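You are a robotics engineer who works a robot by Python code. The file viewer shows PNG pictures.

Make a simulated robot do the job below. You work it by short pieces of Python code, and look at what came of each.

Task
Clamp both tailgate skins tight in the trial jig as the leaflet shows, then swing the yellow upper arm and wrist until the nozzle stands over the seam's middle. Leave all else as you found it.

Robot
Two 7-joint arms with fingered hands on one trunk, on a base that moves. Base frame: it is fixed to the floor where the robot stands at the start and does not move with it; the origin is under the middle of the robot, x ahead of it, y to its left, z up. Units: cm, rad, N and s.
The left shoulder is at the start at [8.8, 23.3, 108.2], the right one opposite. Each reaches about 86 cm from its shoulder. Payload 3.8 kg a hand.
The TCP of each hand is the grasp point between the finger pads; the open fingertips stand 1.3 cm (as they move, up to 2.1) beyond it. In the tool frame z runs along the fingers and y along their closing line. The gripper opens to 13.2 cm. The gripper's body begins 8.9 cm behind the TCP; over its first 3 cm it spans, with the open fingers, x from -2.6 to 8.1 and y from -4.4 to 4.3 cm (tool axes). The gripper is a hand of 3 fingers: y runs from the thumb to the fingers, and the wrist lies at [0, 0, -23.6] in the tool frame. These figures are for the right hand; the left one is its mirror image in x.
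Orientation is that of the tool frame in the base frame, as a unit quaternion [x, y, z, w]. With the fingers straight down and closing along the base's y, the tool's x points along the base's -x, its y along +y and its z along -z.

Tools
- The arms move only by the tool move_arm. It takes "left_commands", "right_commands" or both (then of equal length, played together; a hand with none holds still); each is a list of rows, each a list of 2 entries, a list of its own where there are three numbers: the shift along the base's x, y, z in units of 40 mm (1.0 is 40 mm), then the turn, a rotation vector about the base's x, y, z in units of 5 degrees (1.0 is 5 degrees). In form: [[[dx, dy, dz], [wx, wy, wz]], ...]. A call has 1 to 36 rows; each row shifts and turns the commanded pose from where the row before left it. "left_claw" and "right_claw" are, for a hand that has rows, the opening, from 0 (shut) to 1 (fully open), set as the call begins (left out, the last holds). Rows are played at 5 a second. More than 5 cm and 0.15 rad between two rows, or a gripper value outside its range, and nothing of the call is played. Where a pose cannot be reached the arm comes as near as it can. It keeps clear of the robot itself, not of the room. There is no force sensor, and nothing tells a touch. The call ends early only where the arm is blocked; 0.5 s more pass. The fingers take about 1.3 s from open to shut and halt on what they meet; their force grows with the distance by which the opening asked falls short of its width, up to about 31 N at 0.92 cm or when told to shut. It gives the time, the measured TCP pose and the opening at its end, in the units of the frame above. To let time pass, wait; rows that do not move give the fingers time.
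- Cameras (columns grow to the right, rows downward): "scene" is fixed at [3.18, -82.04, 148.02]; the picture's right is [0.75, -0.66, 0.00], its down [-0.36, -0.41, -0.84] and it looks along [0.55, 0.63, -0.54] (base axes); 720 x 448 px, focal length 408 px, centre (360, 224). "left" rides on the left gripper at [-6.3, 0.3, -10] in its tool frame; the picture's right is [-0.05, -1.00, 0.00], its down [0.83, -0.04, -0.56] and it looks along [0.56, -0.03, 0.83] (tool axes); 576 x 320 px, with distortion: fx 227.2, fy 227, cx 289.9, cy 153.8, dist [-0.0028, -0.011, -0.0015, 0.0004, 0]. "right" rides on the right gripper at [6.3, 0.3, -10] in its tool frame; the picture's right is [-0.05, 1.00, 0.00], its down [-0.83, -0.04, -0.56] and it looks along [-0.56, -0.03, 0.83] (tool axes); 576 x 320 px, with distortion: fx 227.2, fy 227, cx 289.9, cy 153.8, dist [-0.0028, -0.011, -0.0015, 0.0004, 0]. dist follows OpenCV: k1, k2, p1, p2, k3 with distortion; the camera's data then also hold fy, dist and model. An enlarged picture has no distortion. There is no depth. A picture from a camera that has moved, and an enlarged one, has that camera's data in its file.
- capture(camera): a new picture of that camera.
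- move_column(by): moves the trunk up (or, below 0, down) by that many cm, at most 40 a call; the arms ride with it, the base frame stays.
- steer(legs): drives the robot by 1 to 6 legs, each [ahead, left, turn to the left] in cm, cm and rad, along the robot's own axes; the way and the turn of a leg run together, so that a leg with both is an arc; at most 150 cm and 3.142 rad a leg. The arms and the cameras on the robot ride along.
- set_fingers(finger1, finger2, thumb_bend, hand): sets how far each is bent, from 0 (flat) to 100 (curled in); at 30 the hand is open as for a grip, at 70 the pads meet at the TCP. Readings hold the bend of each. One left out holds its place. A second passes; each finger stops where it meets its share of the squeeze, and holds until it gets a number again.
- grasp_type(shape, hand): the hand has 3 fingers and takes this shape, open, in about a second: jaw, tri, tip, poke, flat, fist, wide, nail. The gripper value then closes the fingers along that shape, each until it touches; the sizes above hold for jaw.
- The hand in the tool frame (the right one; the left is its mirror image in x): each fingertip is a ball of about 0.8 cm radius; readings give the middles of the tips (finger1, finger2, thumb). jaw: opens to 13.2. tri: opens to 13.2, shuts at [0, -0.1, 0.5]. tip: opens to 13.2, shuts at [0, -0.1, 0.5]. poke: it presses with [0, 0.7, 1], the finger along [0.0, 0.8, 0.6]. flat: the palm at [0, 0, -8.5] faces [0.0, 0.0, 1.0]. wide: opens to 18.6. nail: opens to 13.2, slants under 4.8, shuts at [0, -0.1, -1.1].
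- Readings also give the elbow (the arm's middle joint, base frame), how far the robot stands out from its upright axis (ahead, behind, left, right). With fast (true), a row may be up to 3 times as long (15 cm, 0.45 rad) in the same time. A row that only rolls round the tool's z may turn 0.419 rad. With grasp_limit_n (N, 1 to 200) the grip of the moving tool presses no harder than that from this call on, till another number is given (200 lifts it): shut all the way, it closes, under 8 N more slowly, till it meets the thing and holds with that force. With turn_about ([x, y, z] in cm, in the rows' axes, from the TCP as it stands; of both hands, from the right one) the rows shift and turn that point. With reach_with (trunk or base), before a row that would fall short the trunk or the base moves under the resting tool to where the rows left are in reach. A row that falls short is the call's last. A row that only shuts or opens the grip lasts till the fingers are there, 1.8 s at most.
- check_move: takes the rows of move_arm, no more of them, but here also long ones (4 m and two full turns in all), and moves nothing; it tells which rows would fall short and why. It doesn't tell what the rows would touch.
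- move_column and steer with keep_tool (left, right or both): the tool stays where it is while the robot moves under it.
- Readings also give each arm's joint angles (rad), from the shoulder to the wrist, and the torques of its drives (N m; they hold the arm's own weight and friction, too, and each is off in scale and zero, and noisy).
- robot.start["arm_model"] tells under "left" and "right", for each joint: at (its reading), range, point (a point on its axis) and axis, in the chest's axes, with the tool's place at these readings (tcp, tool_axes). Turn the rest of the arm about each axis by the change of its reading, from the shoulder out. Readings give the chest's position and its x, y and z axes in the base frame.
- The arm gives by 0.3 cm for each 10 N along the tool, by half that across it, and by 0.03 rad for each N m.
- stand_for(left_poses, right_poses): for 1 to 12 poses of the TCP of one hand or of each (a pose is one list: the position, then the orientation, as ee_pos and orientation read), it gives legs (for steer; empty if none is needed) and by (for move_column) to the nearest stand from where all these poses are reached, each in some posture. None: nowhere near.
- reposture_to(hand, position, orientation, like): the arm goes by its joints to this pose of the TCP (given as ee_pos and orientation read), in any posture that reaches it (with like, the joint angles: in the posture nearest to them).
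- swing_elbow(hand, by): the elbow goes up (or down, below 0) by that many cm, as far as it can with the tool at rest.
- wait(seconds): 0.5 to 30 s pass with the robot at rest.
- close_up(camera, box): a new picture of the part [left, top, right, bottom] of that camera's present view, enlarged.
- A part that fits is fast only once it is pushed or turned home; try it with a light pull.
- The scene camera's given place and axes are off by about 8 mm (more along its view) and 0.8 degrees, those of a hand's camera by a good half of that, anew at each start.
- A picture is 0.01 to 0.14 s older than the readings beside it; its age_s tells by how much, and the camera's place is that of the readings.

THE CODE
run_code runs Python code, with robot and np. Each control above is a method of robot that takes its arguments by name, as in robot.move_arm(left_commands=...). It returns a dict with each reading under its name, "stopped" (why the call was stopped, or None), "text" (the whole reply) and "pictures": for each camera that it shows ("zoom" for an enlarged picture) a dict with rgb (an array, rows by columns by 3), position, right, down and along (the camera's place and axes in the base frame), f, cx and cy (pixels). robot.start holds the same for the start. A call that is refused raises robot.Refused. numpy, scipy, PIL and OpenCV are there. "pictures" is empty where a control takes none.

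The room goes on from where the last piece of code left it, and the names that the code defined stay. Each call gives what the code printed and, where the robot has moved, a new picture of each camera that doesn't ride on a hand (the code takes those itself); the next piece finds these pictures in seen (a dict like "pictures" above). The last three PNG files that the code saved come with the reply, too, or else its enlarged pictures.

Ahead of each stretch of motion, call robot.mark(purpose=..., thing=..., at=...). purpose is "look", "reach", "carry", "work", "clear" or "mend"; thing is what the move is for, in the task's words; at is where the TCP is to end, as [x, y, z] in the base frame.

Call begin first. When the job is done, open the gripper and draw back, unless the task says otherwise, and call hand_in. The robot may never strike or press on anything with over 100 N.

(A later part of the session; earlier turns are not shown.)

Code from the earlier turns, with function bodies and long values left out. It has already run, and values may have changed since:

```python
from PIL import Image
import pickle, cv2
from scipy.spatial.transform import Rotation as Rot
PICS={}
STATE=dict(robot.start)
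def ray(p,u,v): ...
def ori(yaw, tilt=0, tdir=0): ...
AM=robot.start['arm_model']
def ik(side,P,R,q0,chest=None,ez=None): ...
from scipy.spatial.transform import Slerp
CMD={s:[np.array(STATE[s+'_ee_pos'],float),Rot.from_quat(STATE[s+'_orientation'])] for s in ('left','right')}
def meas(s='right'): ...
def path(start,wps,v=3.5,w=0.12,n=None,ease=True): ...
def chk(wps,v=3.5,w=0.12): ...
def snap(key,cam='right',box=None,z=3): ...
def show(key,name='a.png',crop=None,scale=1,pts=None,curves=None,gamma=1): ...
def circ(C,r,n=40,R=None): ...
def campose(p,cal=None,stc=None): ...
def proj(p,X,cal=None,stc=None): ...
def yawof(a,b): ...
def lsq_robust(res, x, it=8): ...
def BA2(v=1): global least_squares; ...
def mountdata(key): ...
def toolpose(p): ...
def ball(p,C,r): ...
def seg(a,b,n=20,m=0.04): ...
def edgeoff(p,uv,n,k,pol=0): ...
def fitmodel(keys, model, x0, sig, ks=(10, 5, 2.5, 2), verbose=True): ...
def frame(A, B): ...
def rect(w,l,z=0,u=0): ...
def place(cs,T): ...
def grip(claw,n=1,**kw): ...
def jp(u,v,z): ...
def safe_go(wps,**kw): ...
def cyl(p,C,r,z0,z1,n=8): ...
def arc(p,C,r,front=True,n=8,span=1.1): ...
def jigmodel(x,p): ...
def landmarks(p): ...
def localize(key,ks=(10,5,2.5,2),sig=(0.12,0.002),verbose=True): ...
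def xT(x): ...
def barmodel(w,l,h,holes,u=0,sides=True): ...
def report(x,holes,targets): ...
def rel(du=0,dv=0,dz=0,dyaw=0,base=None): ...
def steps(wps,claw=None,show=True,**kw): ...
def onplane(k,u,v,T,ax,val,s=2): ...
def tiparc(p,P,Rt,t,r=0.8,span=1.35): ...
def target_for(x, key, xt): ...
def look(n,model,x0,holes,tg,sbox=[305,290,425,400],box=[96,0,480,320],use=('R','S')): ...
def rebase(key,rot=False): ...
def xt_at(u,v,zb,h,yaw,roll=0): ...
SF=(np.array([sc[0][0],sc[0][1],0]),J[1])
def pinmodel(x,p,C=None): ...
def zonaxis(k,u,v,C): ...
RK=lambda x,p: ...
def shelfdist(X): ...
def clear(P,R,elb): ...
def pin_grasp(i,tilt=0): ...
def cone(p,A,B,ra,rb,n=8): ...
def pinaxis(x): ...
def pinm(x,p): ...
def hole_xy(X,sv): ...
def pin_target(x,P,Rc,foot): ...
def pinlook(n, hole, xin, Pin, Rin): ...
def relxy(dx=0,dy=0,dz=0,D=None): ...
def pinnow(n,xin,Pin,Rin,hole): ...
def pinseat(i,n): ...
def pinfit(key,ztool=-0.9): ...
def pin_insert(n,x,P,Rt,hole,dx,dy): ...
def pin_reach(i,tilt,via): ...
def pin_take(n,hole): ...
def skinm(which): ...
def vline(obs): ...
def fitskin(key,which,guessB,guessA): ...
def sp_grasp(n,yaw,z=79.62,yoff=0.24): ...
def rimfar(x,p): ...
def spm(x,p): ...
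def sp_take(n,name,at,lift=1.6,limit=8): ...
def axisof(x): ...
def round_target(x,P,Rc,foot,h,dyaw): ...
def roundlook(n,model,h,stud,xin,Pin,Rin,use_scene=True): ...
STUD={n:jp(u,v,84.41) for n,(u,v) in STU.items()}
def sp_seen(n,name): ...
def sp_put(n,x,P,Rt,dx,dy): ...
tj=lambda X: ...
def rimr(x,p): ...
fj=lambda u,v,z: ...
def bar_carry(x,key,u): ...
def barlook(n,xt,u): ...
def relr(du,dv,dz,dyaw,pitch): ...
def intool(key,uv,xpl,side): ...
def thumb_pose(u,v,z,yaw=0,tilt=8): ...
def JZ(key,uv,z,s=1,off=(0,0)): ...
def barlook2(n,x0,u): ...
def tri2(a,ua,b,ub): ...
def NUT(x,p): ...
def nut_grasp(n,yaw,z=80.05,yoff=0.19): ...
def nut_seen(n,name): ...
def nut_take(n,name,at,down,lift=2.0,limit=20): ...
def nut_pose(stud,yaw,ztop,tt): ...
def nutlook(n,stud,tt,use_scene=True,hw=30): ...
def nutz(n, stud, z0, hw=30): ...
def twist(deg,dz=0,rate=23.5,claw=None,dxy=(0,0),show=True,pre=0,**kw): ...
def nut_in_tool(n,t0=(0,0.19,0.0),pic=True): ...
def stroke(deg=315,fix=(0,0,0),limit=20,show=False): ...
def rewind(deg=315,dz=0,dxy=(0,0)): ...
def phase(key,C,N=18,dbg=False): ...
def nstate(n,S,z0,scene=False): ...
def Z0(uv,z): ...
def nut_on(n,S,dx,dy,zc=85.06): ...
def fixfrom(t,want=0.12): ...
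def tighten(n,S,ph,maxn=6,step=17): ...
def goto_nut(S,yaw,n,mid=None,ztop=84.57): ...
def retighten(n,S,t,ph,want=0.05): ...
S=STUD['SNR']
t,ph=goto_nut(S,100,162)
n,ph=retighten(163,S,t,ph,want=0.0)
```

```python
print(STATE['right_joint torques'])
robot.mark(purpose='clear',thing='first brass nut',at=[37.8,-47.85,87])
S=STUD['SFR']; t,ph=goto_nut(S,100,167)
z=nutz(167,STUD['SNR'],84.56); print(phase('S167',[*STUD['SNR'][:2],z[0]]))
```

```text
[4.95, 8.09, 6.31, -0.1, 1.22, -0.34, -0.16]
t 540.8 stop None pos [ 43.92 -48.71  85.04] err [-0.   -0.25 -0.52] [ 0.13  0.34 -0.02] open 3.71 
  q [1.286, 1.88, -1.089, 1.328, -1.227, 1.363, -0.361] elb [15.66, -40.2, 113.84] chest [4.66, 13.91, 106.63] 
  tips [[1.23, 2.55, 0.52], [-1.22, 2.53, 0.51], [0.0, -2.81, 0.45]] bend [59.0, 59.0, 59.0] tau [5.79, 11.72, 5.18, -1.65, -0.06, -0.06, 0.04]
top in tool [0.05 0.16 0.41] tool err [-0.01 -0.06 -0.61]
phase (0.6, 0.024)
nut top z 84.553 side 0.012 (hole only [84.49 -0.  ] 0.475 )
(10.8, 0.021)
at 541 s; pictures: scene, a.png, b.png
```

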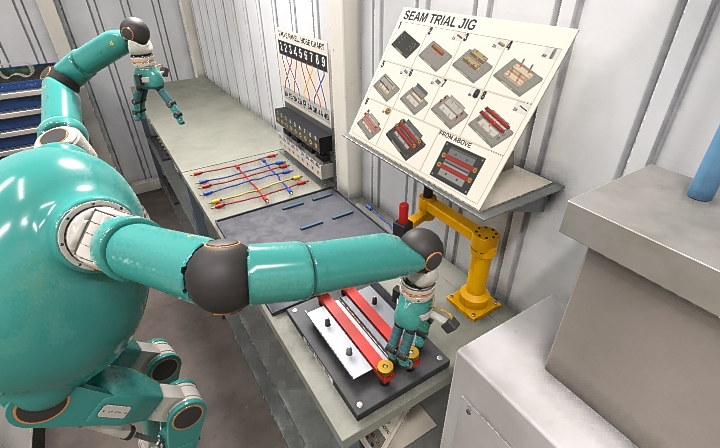

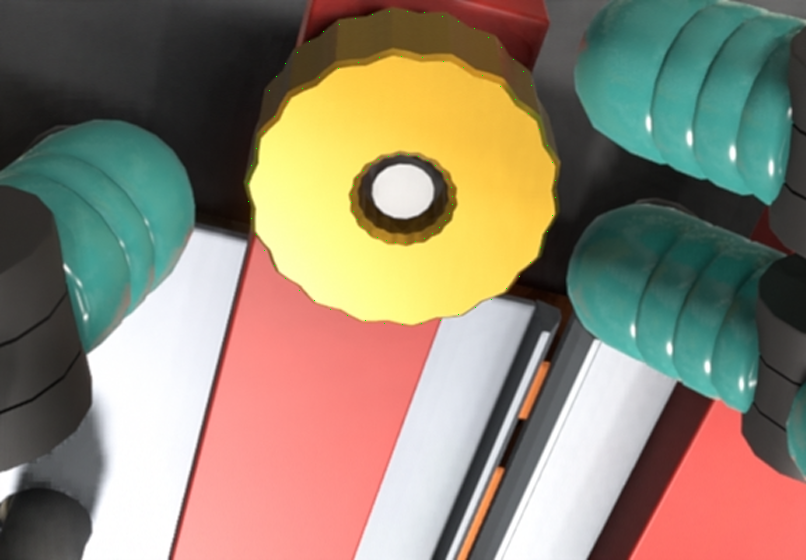

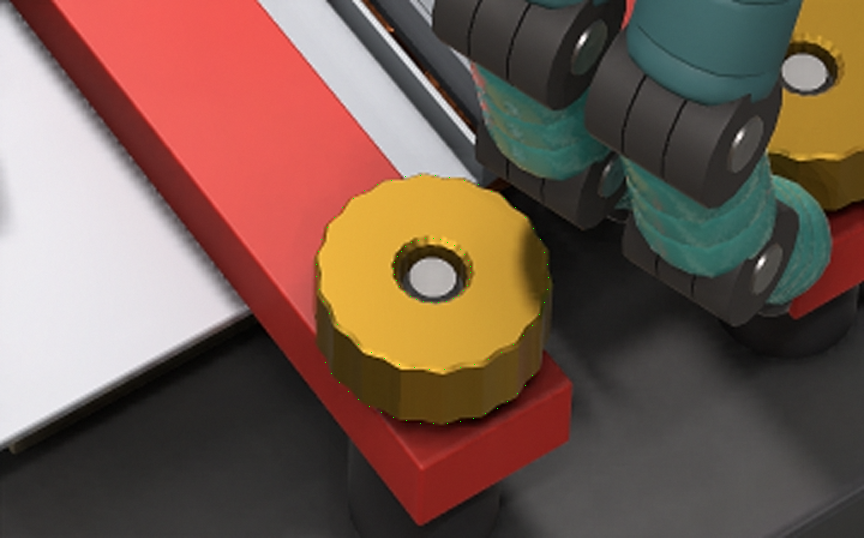

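```python
for i,k in enumerate(('SNL','SFL')):
    z=nutz(168+i,STUD[k],84.57,hw=24); print(k,phase(f'S{168+i}',[*STUD[k][:2],z[0]]))
print('earlier scene: SNL',phase('S135',[*STUD['SNL'][:2],84.588]))
ims=[]
for k in ('R145','R146','R147','R148','R150','R151','R152','R153','R154','R162','R163','R164'):
    im=PICS[k]['rgb'][:330,100:500].copy(); cv2.putText(im,k,(5,20),0,0.7,(255,255,255),2); ims.append(im)
Image.fromarray(np.vstack([np.hstack(ims[i:i+4]) for i in (0,4,8)])).save('a.png')
```

```text
nut top z 85.176 side -0.23 (hole only [85.12 -0.23] 0.275 )
SNL (4.9, 0.011)
nut top z 84.976 side 0.36 (hole only [85.    0.36] 0.3 )
SFL (16.0, 0.008)
earlier scene: SNL (5.5, 0.022)
at 541 s; pictures: b.png, a.png
```

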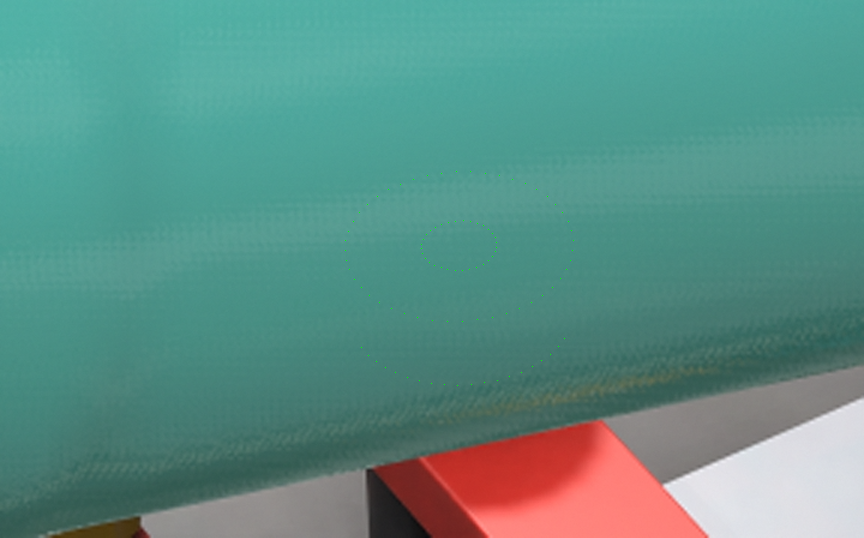

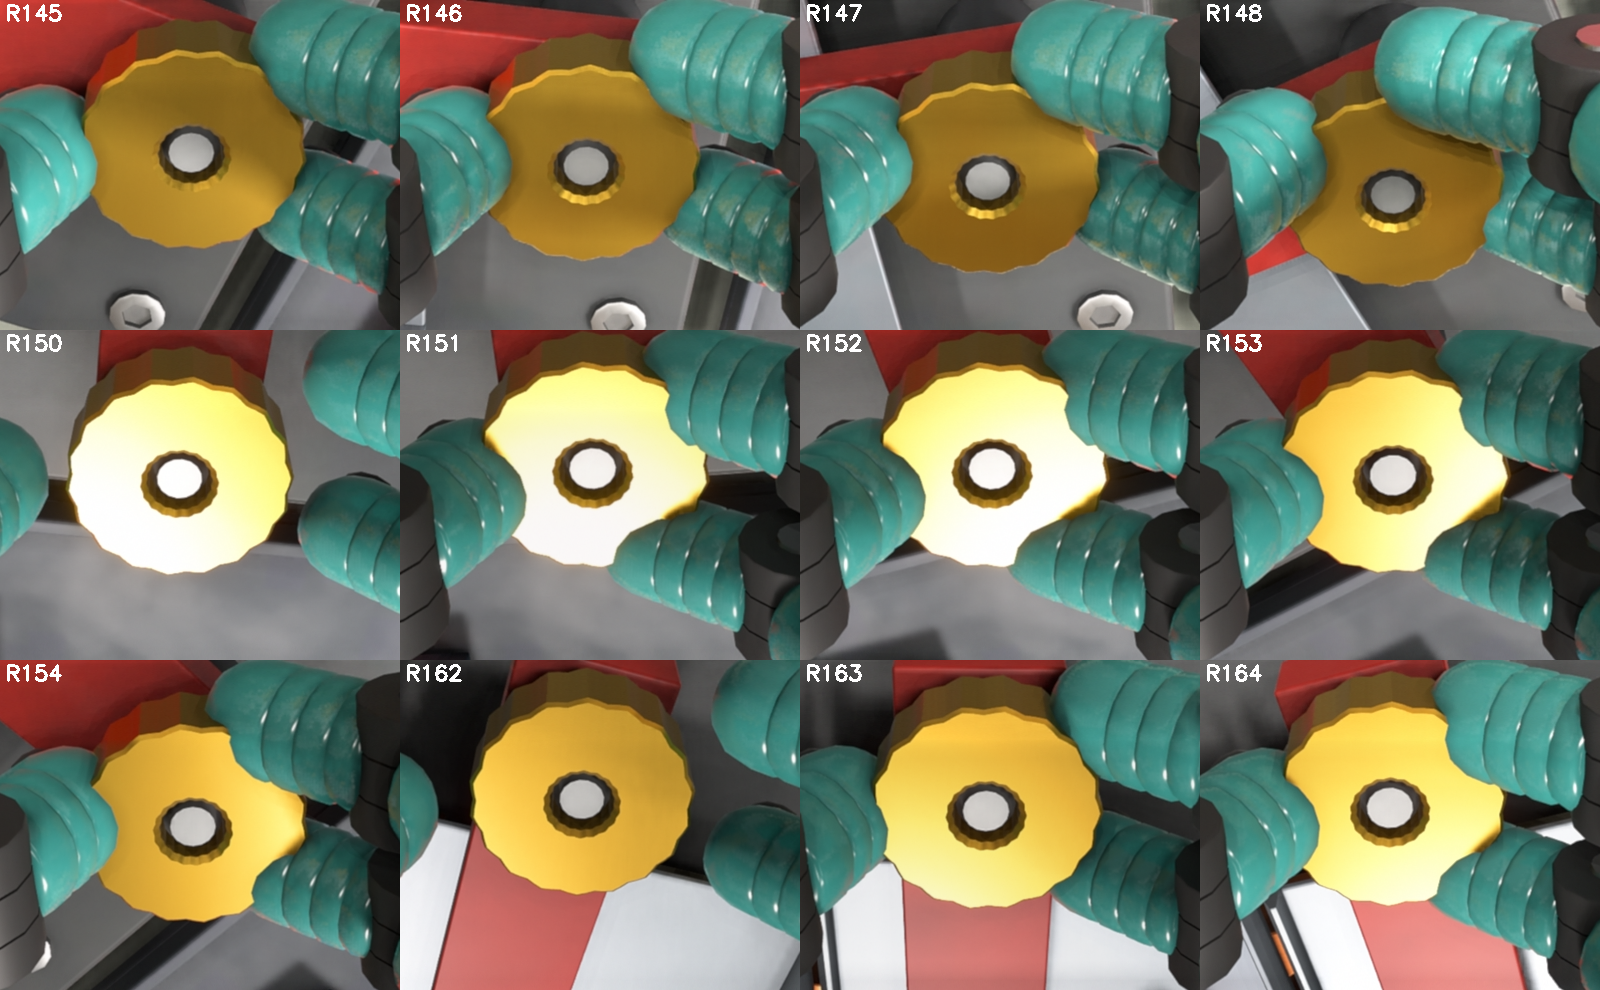

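```python
p=snap('R170',box=[0,0,576,320],z=2); show('R170','a.png')
for k in ('SNL','SFL'):
    C=np.array([*STUD[k][:2],84.57]); u,v=proj(p,C); u0=(u-p['cx'])/p['f']*227.2+289.9; v0=(v-p['cy'])/p['f']*227+153.8; print(k,u0,v0)
    if v0<312:
        b=[u0-48,min(v0-27,320-54),u0+48,min(v0+27,320)]; q=snap('R170'+k,box=b,z=6)
        x=fitmodel('R170'+k,NUT,[*C,0,0],[.3,.3,.02,.1,.1],ks=(14,8,4,2,2)); print(k,phase('R170'+k,x[:3])); show('R170'+k,{'SNL':'b.png','SFL':'c.png'}[k],scale=1.5,curves=NUT(x,q))
```

```text
SNL 283.68757720131504 326.22139451416894
SFL 232.28002831232632 320.8123534297366
at 541 s; pictures: a.png
```

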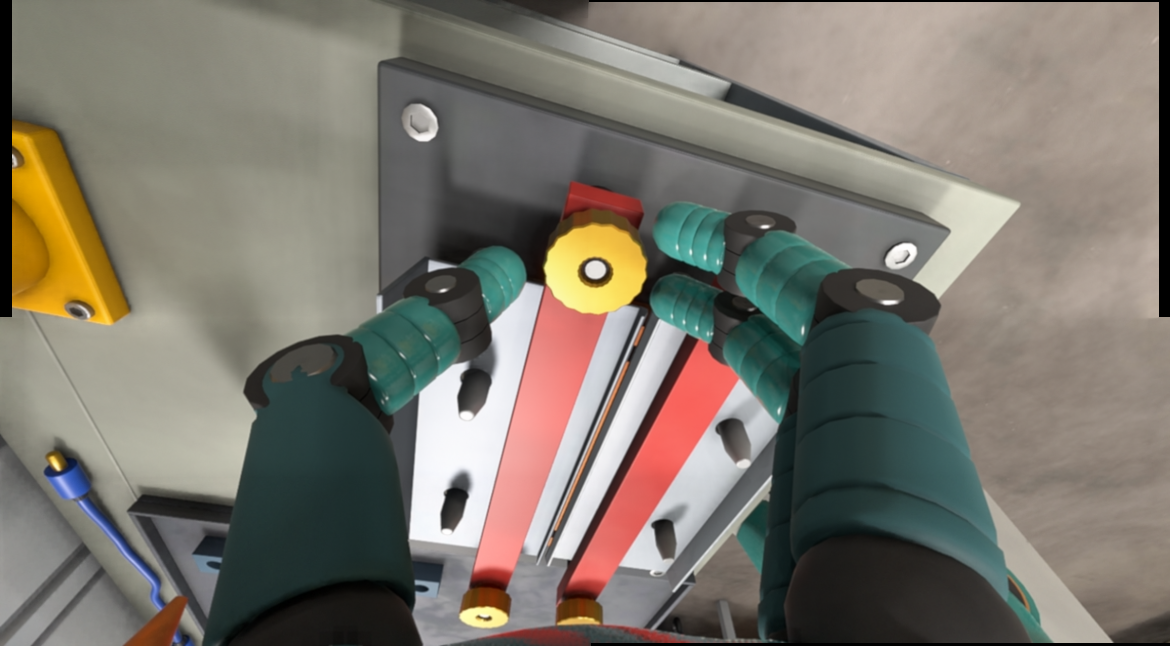

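```python
n,ph=retighten(171,S,t,ph,want=0.0)
```

```text
t 544.5 stop None pos [ 43.85 -48.8   84.65] err [-0.09 -0.35 -0.49] [-0.07  0.25  0.49] open 1.94 
  q [1.272, 1.876, -1.084, 1.325, -1.229, 1.353, -0.094] elb [15.87, -40.54, 113.88] chest [4.65, 13.9, 106.64] 
  tips [[1.25, 1.42, 0.38], [-1.19, 1.57, 0.43], [-0.01, -1.5, 0.25]] bend [67.0, 66.0, 65.0] tau [6.12, 11.04, 5.31, -1.95, 0.43, 0.47, 0.36]
top in tool [-0.04  0.2   0.03] tool err [ 0.01 -0.36 -0.59]
phase (19.3, 0.02) hand yaw 84.5 rel 14.8 tau7 0.36 tips [[1.25, 1.42, 0.38], [-1.19, 1.57, 0.43], [-0.01, -1.5, 0.25]]
   nut turned 1.3
top in tool [-0.36  0.24  0.02] tool err [-0.18 -0.6  -0.61]
phase (0.9, 0.009) hand yaw 68.1 rel 12.8 tau7 0.02 tips [[1.21, 1.01, 0.24], [-1.2, 1.7, 0.47], [0.01, -1.4, 0.18]]
   nut turned 18.4 q7 0.183
top in tool [-0.32  0.46 -0.06] tool err [-0.11 -0.84 -0.46]
phase (13.9, 0.018) hand yaw 51.5 rel 2.4 tau7 0.14 tips [[1.18, -0.75, -0.41], [-1.13, 1.99, 0.64], [0.03, -1.2, 0.16]]
   nut turned 7.0 q7 0.468
top in tool [-0.52  0.53  0.18] tool err [ 0.19 -0.61 -0.51]
phase (15.4, 0.004) hand yaw 36.1 rel 19.3 tau7 0.16 tips [[1.2, -0.95, -0.61], [-1.21, 1.7, 0.49], [0.1, -1.11, 0.08]]
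   nut turned -1.5 q7 0.74
at 547 s; pictures: scene, a.png
```

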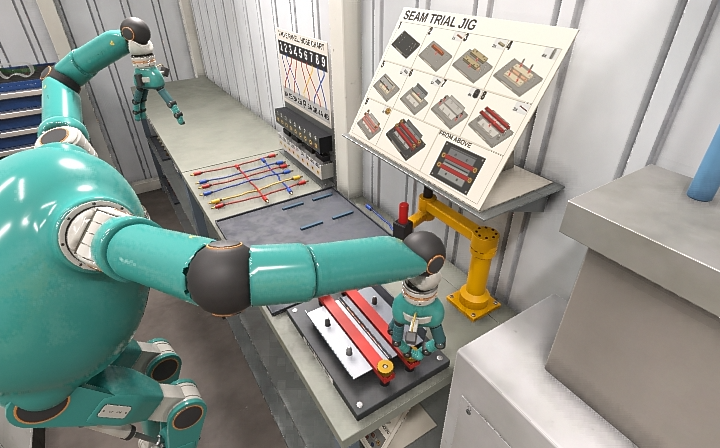

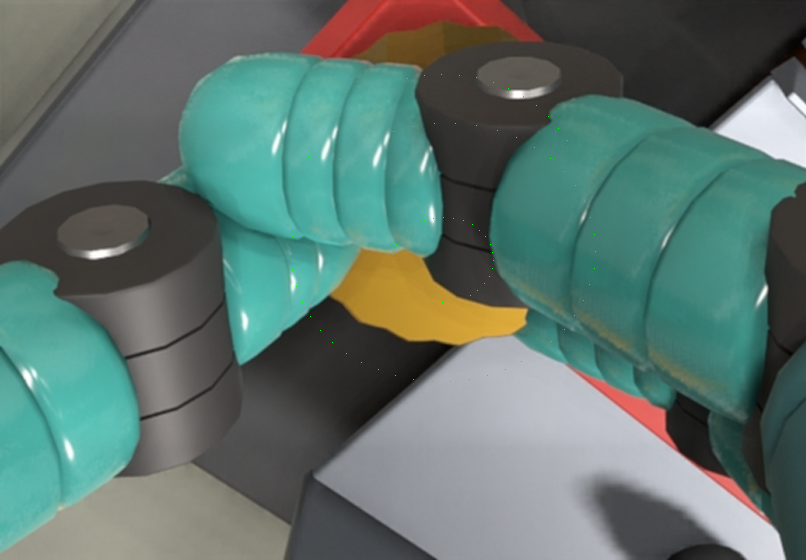

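```python
robot.mark(purpose='clear',thing='second brass nut',at=[43.7,-48.7,88])
p0,R0_=CMD['right']
steps([(p0,R0_),(p0,R0_),relxy(0,0,0.7),relxy(0,0,2.0),relxy(0,0.3,3.2)],claw=4.4/13.2)
z=nutz(175,STUD['SFR'],84.56); print('SFR',phase('S175',[*STUD['SFR'][:2],z[0]]))
q=snap('Y0','scene',[385,180,515,330],z=6)
YC=np.array([69.53,-45.05]); 
cs=[circ([*YC,98.45],3.0,120),circ([72.0,-26.0,98.45],2.5,100),circ([62.7,-27.36,100.18],1.1,60)]
show('Y0','a.png',scale=1.3,curves=cs,pts={'tip':np.array([62.91,-27.28,85.25])})
print([ (k,PICS[k]['cam']) for k in PICS if PICS[k]['cam']!='scene' and (lambda p,X:(((X-campose(p)[0])@campose(p)[1])[2]>5 and 20<proj(p,X)[0]<p['rgb'].shape[1]-20 and 20<proj(p,X)[1]<p['rgb'].shape[0]-20))(PICS[k],np.array([72.4,-25.6,96.]))])
```

```text
t 549.4 stop None pos [ 43.76 -48.44  87.81] err [-0.1  -0.16 -0.53] [ 0.36 -0.   -0.14] open 4.42 
  q [1.281, 1.906, -1.018, 1.328, -1.225, 1.428, 0.757] elb [15.16, -40.73, 114.66] chest [4.66, 14.02, 106.68] 
  tips [[1.23, 3.06, 0.52], [-1.11, 3.01, 0.54], [0.02, -3.14, 0.38]] bend [56.0, 56.0, 57.0] tau [6.14, 11.41, 5.35, -1.84, 0.02, 0.08, 0.0]
nut top z 84.57 side -0.006 (hole only [84.51  0.  ] 0.675 )
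SFR (18.2, 0.021)
[('R0_arm', 'right'), ('R0_shelf', 'right'), ('R0', 'right'), ('R0_panel', 'right'), ('R1', 'right')]
at 549 s; pictures: scene, b.png, a.png
```

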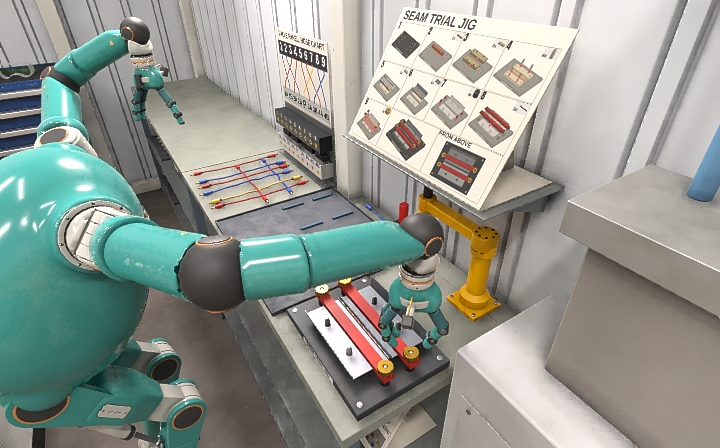

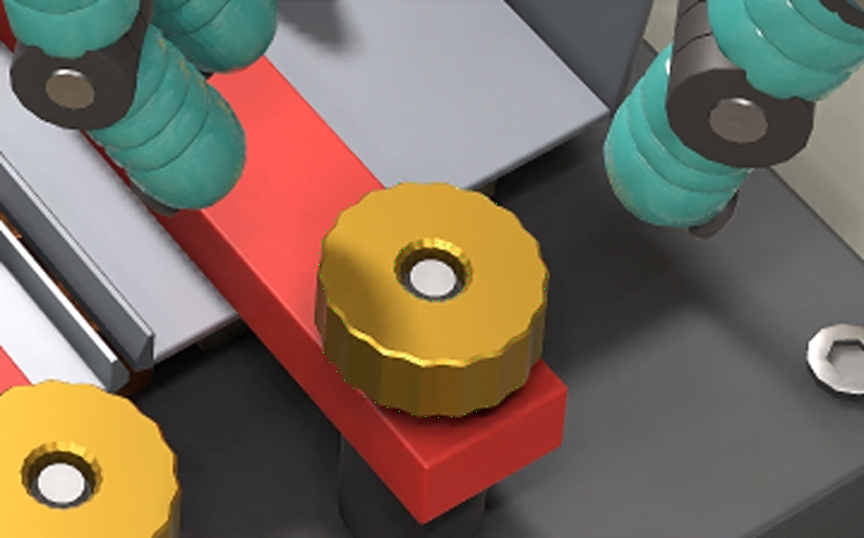

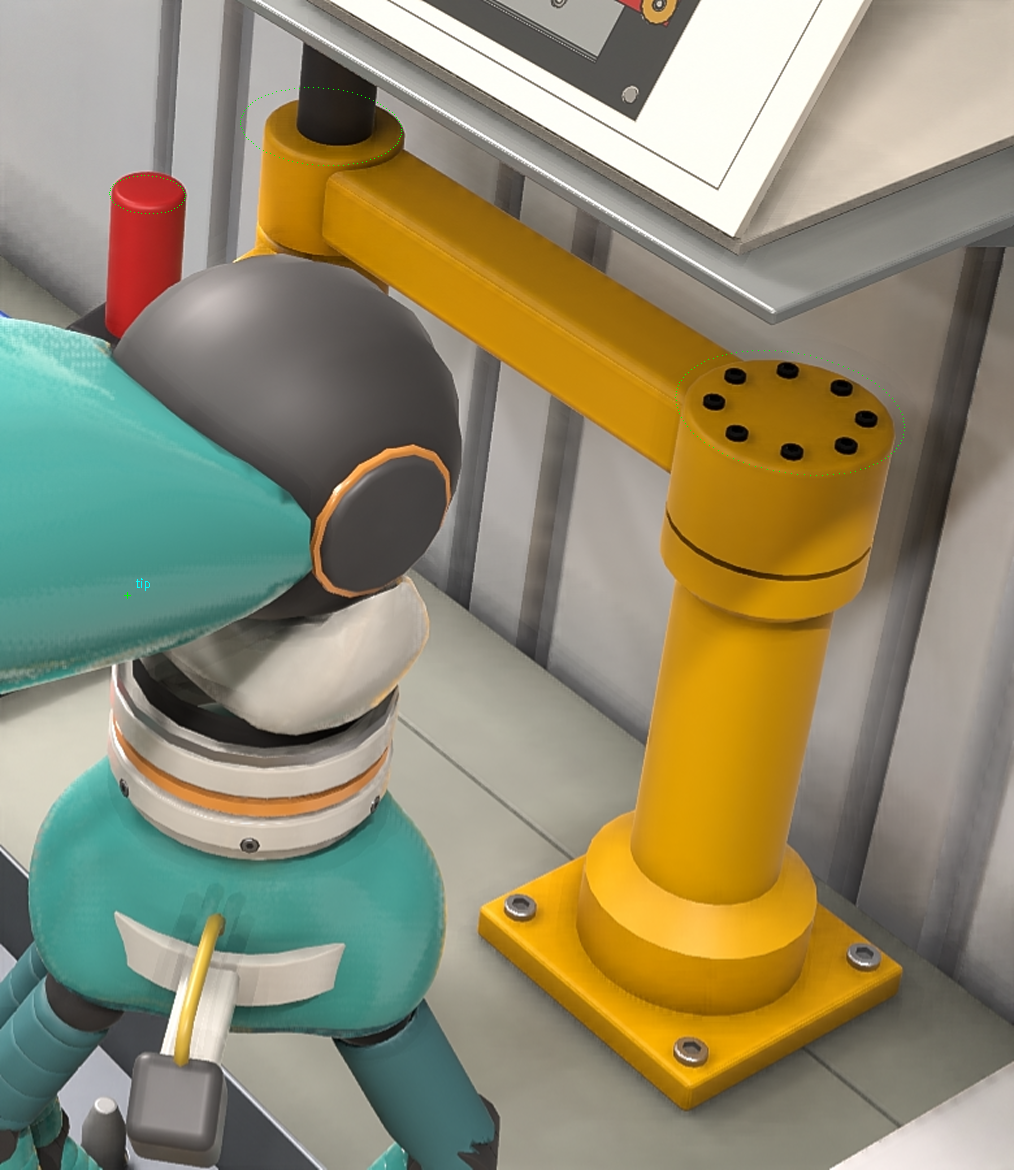

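```python
def YM(x,p):
    C=np.array([x[0],x[1],x[2]]); E=np.array([x[3],x[4],x[5]]); H=np.array([x[6],x[7],x[8]])
    cs=[circ(C,x[9]-0.08,50)]+cyl(p,C,x[9],x[2]-3.6,x[2]-0.3,10)+cyl(p,C,x[13],83.5,91,14)
    cs+=[circ(E,x[10]-0.08,40)]+cyl(p,E,x[10],x[5]-3.6,x[5]-0.3,10)+cyl(p,E,x[12],x[5]+0.2,x[5]+2.5,8)
    cs+=[circ(H,x[11]-0.06,30)]+cyl(p,H,x[11],x[8]-4.5,x[8]-0.3,12)
    return cs
o,d=ray(PICS['Y0'],334/1.3,131/1.3); E0=o+d*(98.45-o[2])/d[2]; print(E0)
xy0=[69.53,-45.05,98.45,E0[0],E0[1],98.45,62.7,-27.36,100.18,2.8,2.2,1.1,1.2,2.0]
xy=fitmodel(['Y0','R0_arm'],YM,xy0,[.3]*9+[.2]*5,ks=(10,6,3,2,2))
show('R0_arm','a.png',scale=1.6,curves=YM(xy,PICS['R0_arm'])); show('Y0','b.png',crop=(50,0,750,700),scale=1.4,curves=YM(xy,PICS['Y0']))
C=xy[:2]; E=xy[3:5]; H=xy[6:8]; print('L1',np.linalg.norm(E-C),'L2',np.linalg.norm(H-E),'target',np.linalg.norm(jp(0,0,0)[:2]-C),yawof(E,C),yawof(H,E))
```

```text
[ 72.06 -26.49  98.45]
fit n 408 inl 0.77 x [69.576, -45.029, 98.328, 72.366, -26.257, 98.362, 62.774, -27.352, 100.293, 2.784, 2.165, 1.094, 1.177, 2.184] sd [0.023, 0.012, 0.018, 0.032, 0.022, 0.024, 0.029, 0.022, 0.024, 0.007, 0.01, 0.007, 0.012, 0.007]
L1 18.978541627193625 L2 9.654809687111129 target 28.45477793696666 81.54511683277876 -173.48771346505814
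at 549 s; pictures: a.png, b.png
```

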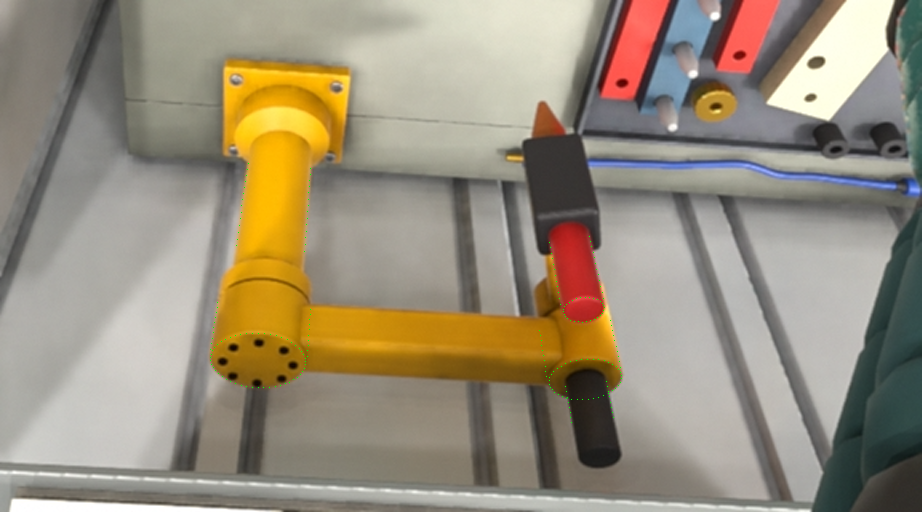

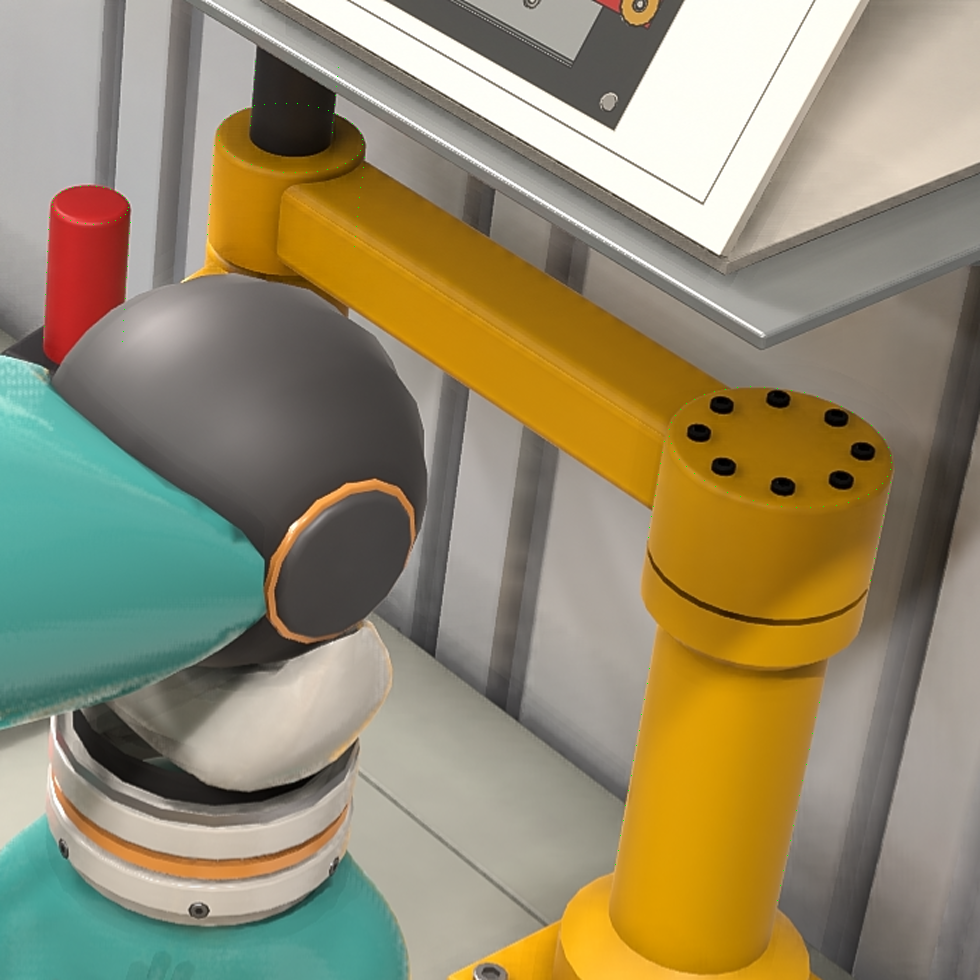

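```python
YC=xy[:2].copy(); L1,L2=19.0,9.58; A1s,A2s=81.55,104.95; SEAM=jp(0,0,0)[:2]; A1e=yawof(SEAM,YC); print(A1e,SEAM)
def ud(a): return np.array([np.cos(np.radians(a)),np.sin(np.radians(a))])
def yfk(a1,a2,ext=0): return YC+L1*ud(a1)+(L2+ext)*ud(a1+a2)
print(yfk(A1s,A2s),xy[6:8])
HZ=97.9; HT=np.array([0,0.1,0.35]); PIT=35; OFF=0
def hori(az,pit=None): return ori(az,90-(PIT if pit is None else pit),az)
def hpose(a1,a2,ext=0,az=None):
    R=hori(a1+a2-180+OFF if az is None else az); return np.array([*yfk(a1,a2,ext),HZ])-R.apply(HT),R
def ypath(n1=14,n2=8):
    return [(A1s+(A1e-A1s)*s,A2s+(55-A2s)*s) for s in np.linspace(0,1,n1+1)[1:]]+[(A1e,55*(1-s)) for s in np.linspace(0,1,n2+1)[1:]]
print(np.round(AM['right']['range'],2).tolist())
def handclear(Pn,R):
    pts=[[-4.6,0,-10],[-4.6,0,-14],[-2.8,4.4,-9],[-2.8,-4.4,-9],[-3.8,0,-18],[-2.3,5.8,-4],[-2.3,-5.8,-4]]
    X=Pn+R.apply(pts); q=(X-SF[0])@SF[1]; return round(float(np.sqrt(np.maximum(-q[:,0],0)**2+np.maximum(111.4-q[:,2],0)**2).min()),1)
for PIT,OFF in ((35,0),(35,10),(38,5)):
    Pa,Ra=hpose(A1s,A2s); pre=Pa-Ra.apply([0,0,5.0]); p0,R0_=CMD['right']; sl=Slerp([0,1],Rot.concatenate([R0_,Ra]))
    WA=[(p0+[1.5,4,6],sl(0.2)),(np.array([51,-34,99.5]),sl(0.75)),(pre,Ra)]
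    q0=np.array(STATE['right_joint angles']); out=[]
    for Pn,R in path(CMD['right'],WA)+[(Pa,Ra)]+[hpose(*a) for a in ypath()]:
        q0,e,pts=ik('right',Pn,R,q0); out.append([e,*q0,*pts[3],clear(Pn,R,pts[3]),handclear(Pn,R)])
    out=np.array(out); print(PIT,OFF,'err',out[:,0].max().round(2),'qmin',out[:,1:8].min(0).round(2),'qmax',out[:,1:8].max(0).round(2),'clear',out[:,-2].min(),out[:,-1].min(),'elbow end',out[-1,8:11].round())
    chk(WA+[(Pa,Ra)]+[hpose(*a) for a in ypath(5,4)])
```

```text
161.35114134701996 [ 42.61 -35.93]
[ 62.85 -27.32] [ 62.77 -27.35]
[[-1.15, 2.97], [-0.4, 2.57], [-2.57, 2.57], [0.03, 2.51], [-2.86, 2.86], [-2.01, 2.01], [-3.0, 3.0]]
35 0 err 2.33 qmin [ 1.27  1.89 -1.89  1.36 -2.17  0.3   0.2 ] qmax [ 2.15  2.54 -0.84  2.48 -0.35  1.43  2.68] clear 4.6 3.9 elbow end [ -4. -37. 116.]
every row is in reach
right fingertips at the last pose, as now bent (base frame): [[42.8, -33.1, 96.3], [44.1, -33.6, 98.3], [41.4, -39.2, 97.3]]
35 10 err 2.24 qmin [ 1.3   1.91 -1.79  1.24 -1.98  0.39 -0.05] qmax [ 1.92  2.54 -0.94  2.4  -0.19  1.44  2.38] clear 4.2 3.8 elbow end [ -4. -37. 117.]
every row is in reach
right fingertips at the last pose, as now bent (base frame): [[42.3, -33.1, 96.3], [43.6, -33.4, 98.3], [42.0, -39.3, 97.3]]
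38 5 err 1.82 qmin [ 1.3   1.88 -1.76  1.35 -1.98  0.43  0.1 ] qmax [ 1.99  2.54 -0.87  2.43 -0.31  1.44  2.45] clear 3.7 3.4 elbow end [ -4. -38. 116.]
every row is in reach
right fingertips at the last pose, as now bent (base frame): [[42.5, -33.1, 96.3], [43.9, -33.5, 98.2], [41.7, -39.2, 97.3]]
at 549 s; pictures: scene
```

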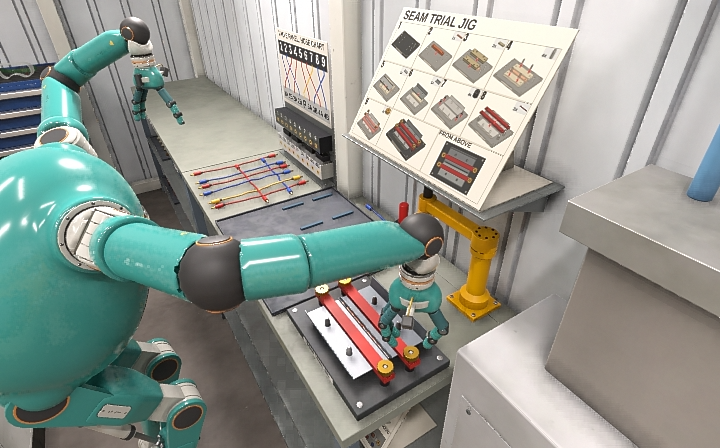

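```python
HT=np.array([0,0.12,0.42]); HZ=98.0
def hpose(a1,a2,ext=0,az=None):
    s=np.clip((a1-A1s)/(A1e-A1s),0,1); pit=PIT0+(PIT1-PIT0)*np.clip((s-0.08)/0.8,0,1)
    R=hori(a1+a2-180+OFF if az is None else az,pit); return np.array([*yfk(a1,a2,ext),HZ])-R.apply(HT),R
for PIT0,PIT1,OFF in ((38,55,0),(38,65,0),(38,65,-10),(38,72,-5)):
    Pa,Ra=hpose(A1s,A2s); pre=Pa-Ra.apply([0,0,4.0]); p0,R0_=CMD['right']; sl=Slerp([0,1],Rot.concatenate([R0_,Ra]))
    WA=[(p0+[2,5,5.5],sl(0.2)),(np.array([53,-32.5,99.3]),sl(0.75)),(pre,Ra)]
    q0=np.array(STATE['right_joint angles']); out=[]
    for Pn,R in path(CMD['right'],WA)+[(Pa,Ra)]+[hpose(*a) for a in ypath()]:
        q0,e,pts=ik('right',Pn,R,q0); out.append([e,*q0,*pts[3],clear(Pn,R,pts[3]),handclear(Pn,R)])
    out=np.array(out); print(PIT0,PIT1,OFF,'err',out[:,0].max().round(2),'qmin',out[:,1:8].min(0).round(2),'qmax',out[:,1:8].max(0).round(2),'clear',out[:,-2].min(),out[:,-1].min(),'elbow end',out[-1,8:11].round())
print(out[:,[2,4,6,-2,-1]].round(2).T)
```

```text
38 55 0 err 0.0 qmin [ 1.24  1.87 -1.41  1.36 -1.77  0.53  0.45] qmax [ 1.67  2.54 -0.85  2.25 -0.63  1.43  2.3 ] clear 3.8 3.4 elbow end [  1. -33. 127.]
38 65 0 err 0.0 qmin [ 1.1   1.87 -1.19  1.36 -1.77  0.57  0.59] qmax [ 1.52  2.48 -0.8   2.1  -0.8   1.43  2.16] clear 3.8 3.4 elbow end [  4. -34. 128.]
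38 65 -10 err 0.0 qmin [ 1.11  1.82 -1.22  1.37 -2.02  0.66  0.8 ] qmax [ 1.55  2.45 -0.75  2.12 -0.85  1.43  2.51] clear 4.0 3.4 elbow end [  5. -34. 127.]
38 72 -5 err 0.0 qmin [ 1.19  1.85 -1.07  1.37 -1.91  0.64  0.78] qmax [ 1.46  2.34 -0.76  2.03 -0.94  1.43  2.34] clear 4.0 3.4 elbow end [  6. -37. 124.]
[[ 1.93  1.98  2.02  2.07  2.11  2.15  2.17  2.17  2.15  2.09  2.02  1.98  1.85  1.93  1.99  2.05  2.09  2.13  2.16  2.18  2.19  2.19  2.19  2.18  2.15  2.15
   2.14  2.19  2.24  2.28  2.31  2.33  2.34  2.34  2.32]
 [ 1.37  1.43  1.51  1.59  1.68  1.76  1.84  1.91  1.97  2.01  2.03  2.03  1.94  1.99  2.    1.99  1.98  1.97  1.94  1.9   1.86  1.81  1.75  1.68  1.6   1.53
   1.45  1.55  1.65  1.73  1.81  1.87  1.93  1.97  2.  ]
 [ 1.43  1.41  1.36  1.27  1.16  1.05  0.93  0.82  0.73  0.7   0.7   0.72  0.74  0.66  0.64  0.65  0.68  0.73  0.79  0.87  0.95  1.03  1.12  1.2   1.29  1.33
   1.37  1.3   1.24  1.19  1.16  1.13  1.12  1.13  1.15]
 [ 7.8   8.4   8.9   9.2   9.3   9.1   8.9   8.6   7.9   6.7   5.5   5.    4.    5.1   5.9   6.7   7.4   8.2   8.9   9.5  10.   10.4  10.6  10.7  10.6  10.7
  10.8  11.9  12.8  13.5  14.   14.4  14.5  14.5  14.3 ]
 [ 9.4   9.2   9.1   9.    8.8   8.2   7.8   7.4   6.8   5.6   4.4   3.8   3.4   4.1   4.7   5.5   6.3   7.1   7.8   8.3   8.8   9.1   9.3   9.4   9.4   9.5
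   9.5  10.6  11.7  12.5  12.9  13.1  13.3  13.3  13.2 ]]
at 549 s; pictures: none, as the robot has not moved
```

```python
PIT0,PIT1,OFF=38,70,-5
Pa,Ra=hpose(A1s,A2s); BIAS=np.array([0.05,0.18,0.45]); pre=Pa-Ra.apply([0,0,4.0])+BIAS; p0,R0_=CMD['right']; sl=Slerp([0,1],Rot.concatenate([R0_,Ra]))
robot.mark(purpose='reach',thing='red handle of the yellow arm',at=[float(a) for a in Pa])
safe_go([(p0+[2,5,5.5],sl(0.2)),(np.array([53,-32.5,99.8]),sl(0.78)),(pre,Ra)],claw=5.0/13.2,v=3.2,w=0.12)
def HM(x,p): return [circ([x[0],x[1],x[2]],1.04,30)]+cyl(p,x,1.094,x[2]-4.3,x[2]-0.3,16)
p=snap('R176',z=2); snap('S176','scene',[370,185,440,265],z=6)
xh=fitmodel(['S176'],HM,xy[6:9],[.1,.1,.05],ks=(4,2,2)); xr=fitmodel(['R176'],HM,xy[6:9],[.3,.3,.3],ks=(12,6,3,2)); P,Rt=toolpose(p)
print('handle in tool',Rt.T@(np.array([xr[0],xr[1],xr[2]-2.3])-P),'err',meas()[0]-CMD['right'][0])
show('R176','a.png',curves=HM(xr,p)); show('S176','b.png',scale=1.3,curves=HM(xh,PICS['S176']))
for i,k in enumerate(('SNL','SFL')):
    z=nutz(177+i,STUD[k],84.57,hw=24); print(k,phase(f'S{177+i}',[*STUD[k][:2],z[0]]))
show('S176','c.png',scale=1.3,curves=HM(xh,PICS['S176']))
```

```text
t 552.5 stop None pos [ 59.35 -27.4  100.75] err [-0.07 -0.05 -0.42] [ 0.17  0.05 -0.02] open 4.94 
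  q [1.381, 1.979, -0.848, 2.03, -1.829, 0.714, 2.346] elb [13.22, -40.24, 116.96] chest [4.52, 13.95, 106.75] 
  tips [[1.22, 3.3, 0.51], [-1.24, 3.27, 0.5], [0.06, -3.46, 0.35]] bend [55.0, 55.0, 55.0] tau [6.38, 8.61, 5.94, -1.73, -0.32, -0.59, 0.03]
fit n 48 inl 0.69 x [62.77, -27.347, 100.294] sd [0.05, 0.045, 0.038]
fit n 61 inl 0.77 x [63.157, -27.385, 100.487] sd [0.097, 0.007, 0.015]
handle in tool [-0.22 -0.05  4.53] err [-0.07 -0.05 -0.42]
nut top z 84.584 side 0.006 (hole only [84.57  0.01] 0.875 )
SNL (0.0, 0.022)
nut top z 84.58 side 0.01 (hole only [84.58  0.01] 0.75 )
SFL (5.2, 0.023)
at 552 s; pictures: scene, a.png, b.png, c.png
```

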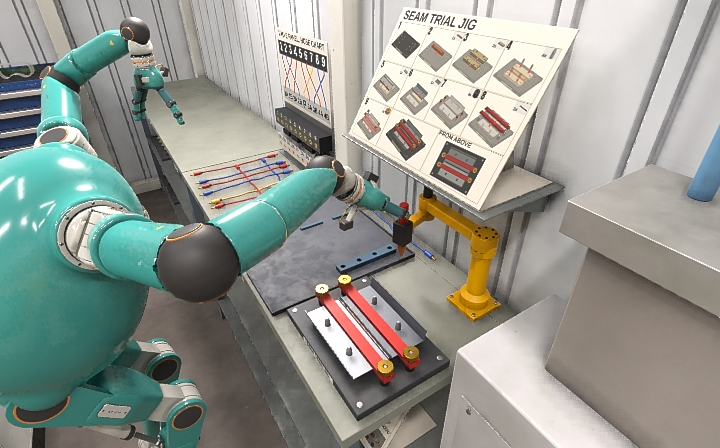

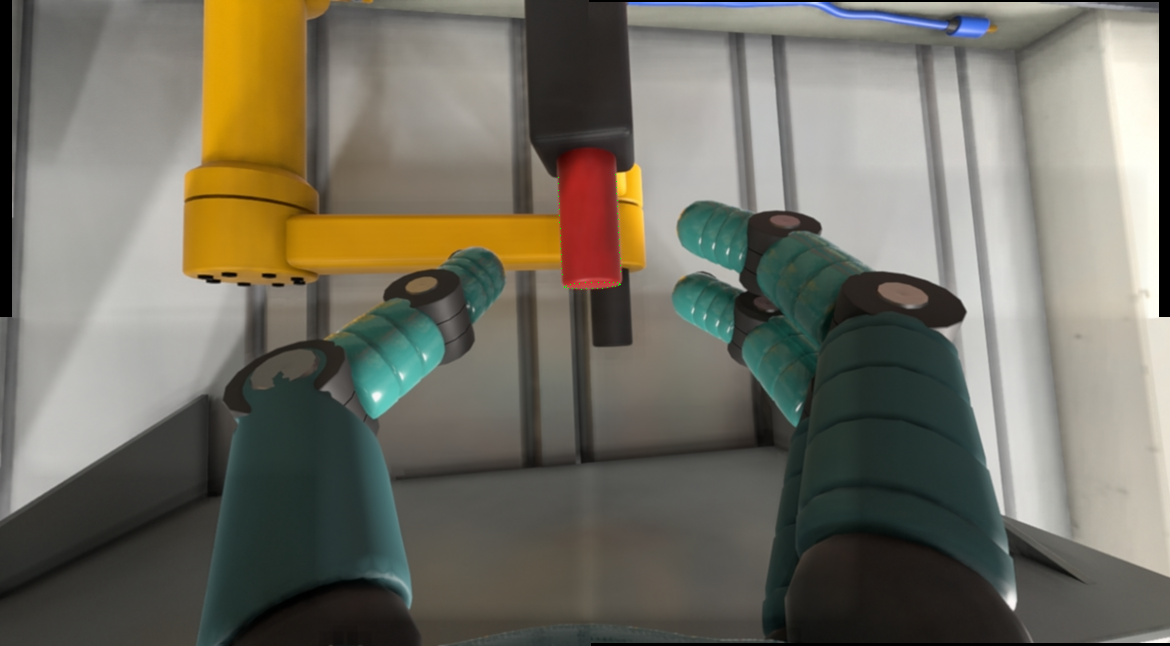

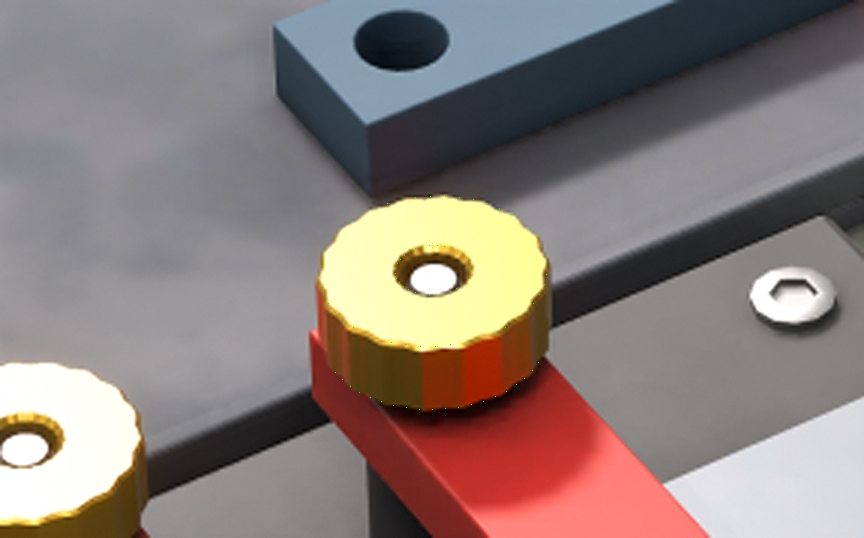

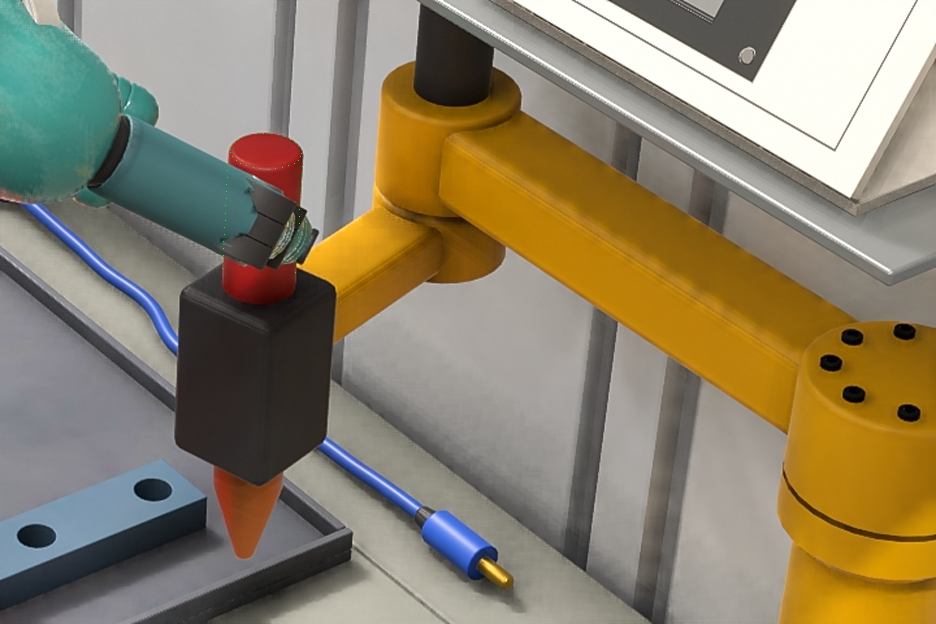

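```python
BIAS=np.array([0.05,0.06,0.42])
def hp(a1,a2,ext=0): p,R=hpose(a1,a2,ext); return p+BIAS,R
Pa,Ra=hp(A1s,A2s); p0=CMD['right'][0]
steps([(p0+(Pa-p0)*a,Ra) for a in (0.2,0.55,0.87,1.0)],show=False)
grip(0,n=5,grasp_limit_n=22)
def YM2(x,p):
    E=YC+L1*ud(x[0]); H=E+x[2]*ud(x[0]+x[1]); E3=np.array([*E,98.36]); H3=np.array([*H,100.29])
    cs=[circ(E3,2.085,40)]+cyl(p,E3,2.165,94.8,98.0,10)+cyl(p,E3,1.18,98.6,102,10)
    cs+=cone(p,np.array([*H,85.45]),np.array([*H,87.3]),0.29,0.86,12)
    return cs
def ylook(n,a1,a2,ks=(14,8,4,2,2)):
    pts=np.array([proj(PICS['S0'],np.array([*q,z])) for q in (YC+L1*ud(a1),yfk(a1,a2)) for z in (83,105)]); b=[pts[:,0].min()-25,pts[:,1].min()-5,pts[:,0].max()+25,pts[:,1].max()+12]
    q=snap(f'S{n}','scene',b,z=6); x=fitmodel(f'S{n}',YM2,[a1,a2,L2],[2,4,0.03],ks=ks); show(f'S{n}','b.png',scale=1.2,curves=YM2(x,q)+[circ([*SEAM,85.25],0.3,40)])
    print('a1,a2',x[:2],'nozzle',yfk(x[0],x[1]),'to seam middle',yfk(x[0],x[1])-SEAM); return x
robot.mark(purpose='work',thing='yellow upper arm and wrist (swing the nozzle over the seam)',at=[float(a) for a in hp(A1e,0)[0]])
def ya(s): return (A1s+(A1e-A1s)*s,A2s+(55-A2s)*s)
steps([hp(*ya(s)) for s in (0.012,0.04,0.08,0.12,0.14)])
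x=ylook(179,*ya(0.14)); print(ya(0.14)); p=snap('R179',z=1); show('R179','a.png',scale=1.5)
```

```text
t 556.2 stop None pos [ 62.53 -27.64  98.  ] err [-0.04 -0.25 -0.68] [0.22 0.05 0.14] open 1.68 
  q [1.361, 1.852, -0.853, 1.936, -1.911, 0.726, 2.342] elb [16.51, -40.24, 114.24] chest [4.53, 13.95, 106.75] 
  tips [[1.18, 1.73, 0.6], [-1.22, 1.57, 0.5], [0.0, -1.47, 0.29]] bend [65.0, 65.0, 66.0] tau [7.62, 9.25, 6.59, -1.51, -0.35, -0.5, -0.05]
t 557.6 stop None pos [ 59.04 -28.09  98.21] err [ 0.04 -0.17 -0.48] [ 0.29 -0.23  0.  ] open 1.67 
  q [1.323, 1.993, -0.876, 1.997, -1.717, 0.618, 2.183] elb [13.27, -40.09, 117.06] chest [4.54, 13.93, 106.75] 
  tips [[1.18, 1.73, 0.6], [-1.22, 1.57, 0.5], [0.0, -1.47, 0.29]] bend [65.0, 66.0, 66.0] tau [6.42, 8.54, 6.49, -1.05, 0.1, -0.63, -0.06]
fit n 86 inl 0.78 x [92.465, 98.147, 9.574] sd [0.032, 0.11, 0.023]
a1,a2 [92.47 98.15] nozzle [ 59.34 -27.81] to seam middle [16.73  8.12]
(np.float64(92.72215978858279), 97.95700000000001)
at 558 s; pictures: scene, b.png, a.png
```

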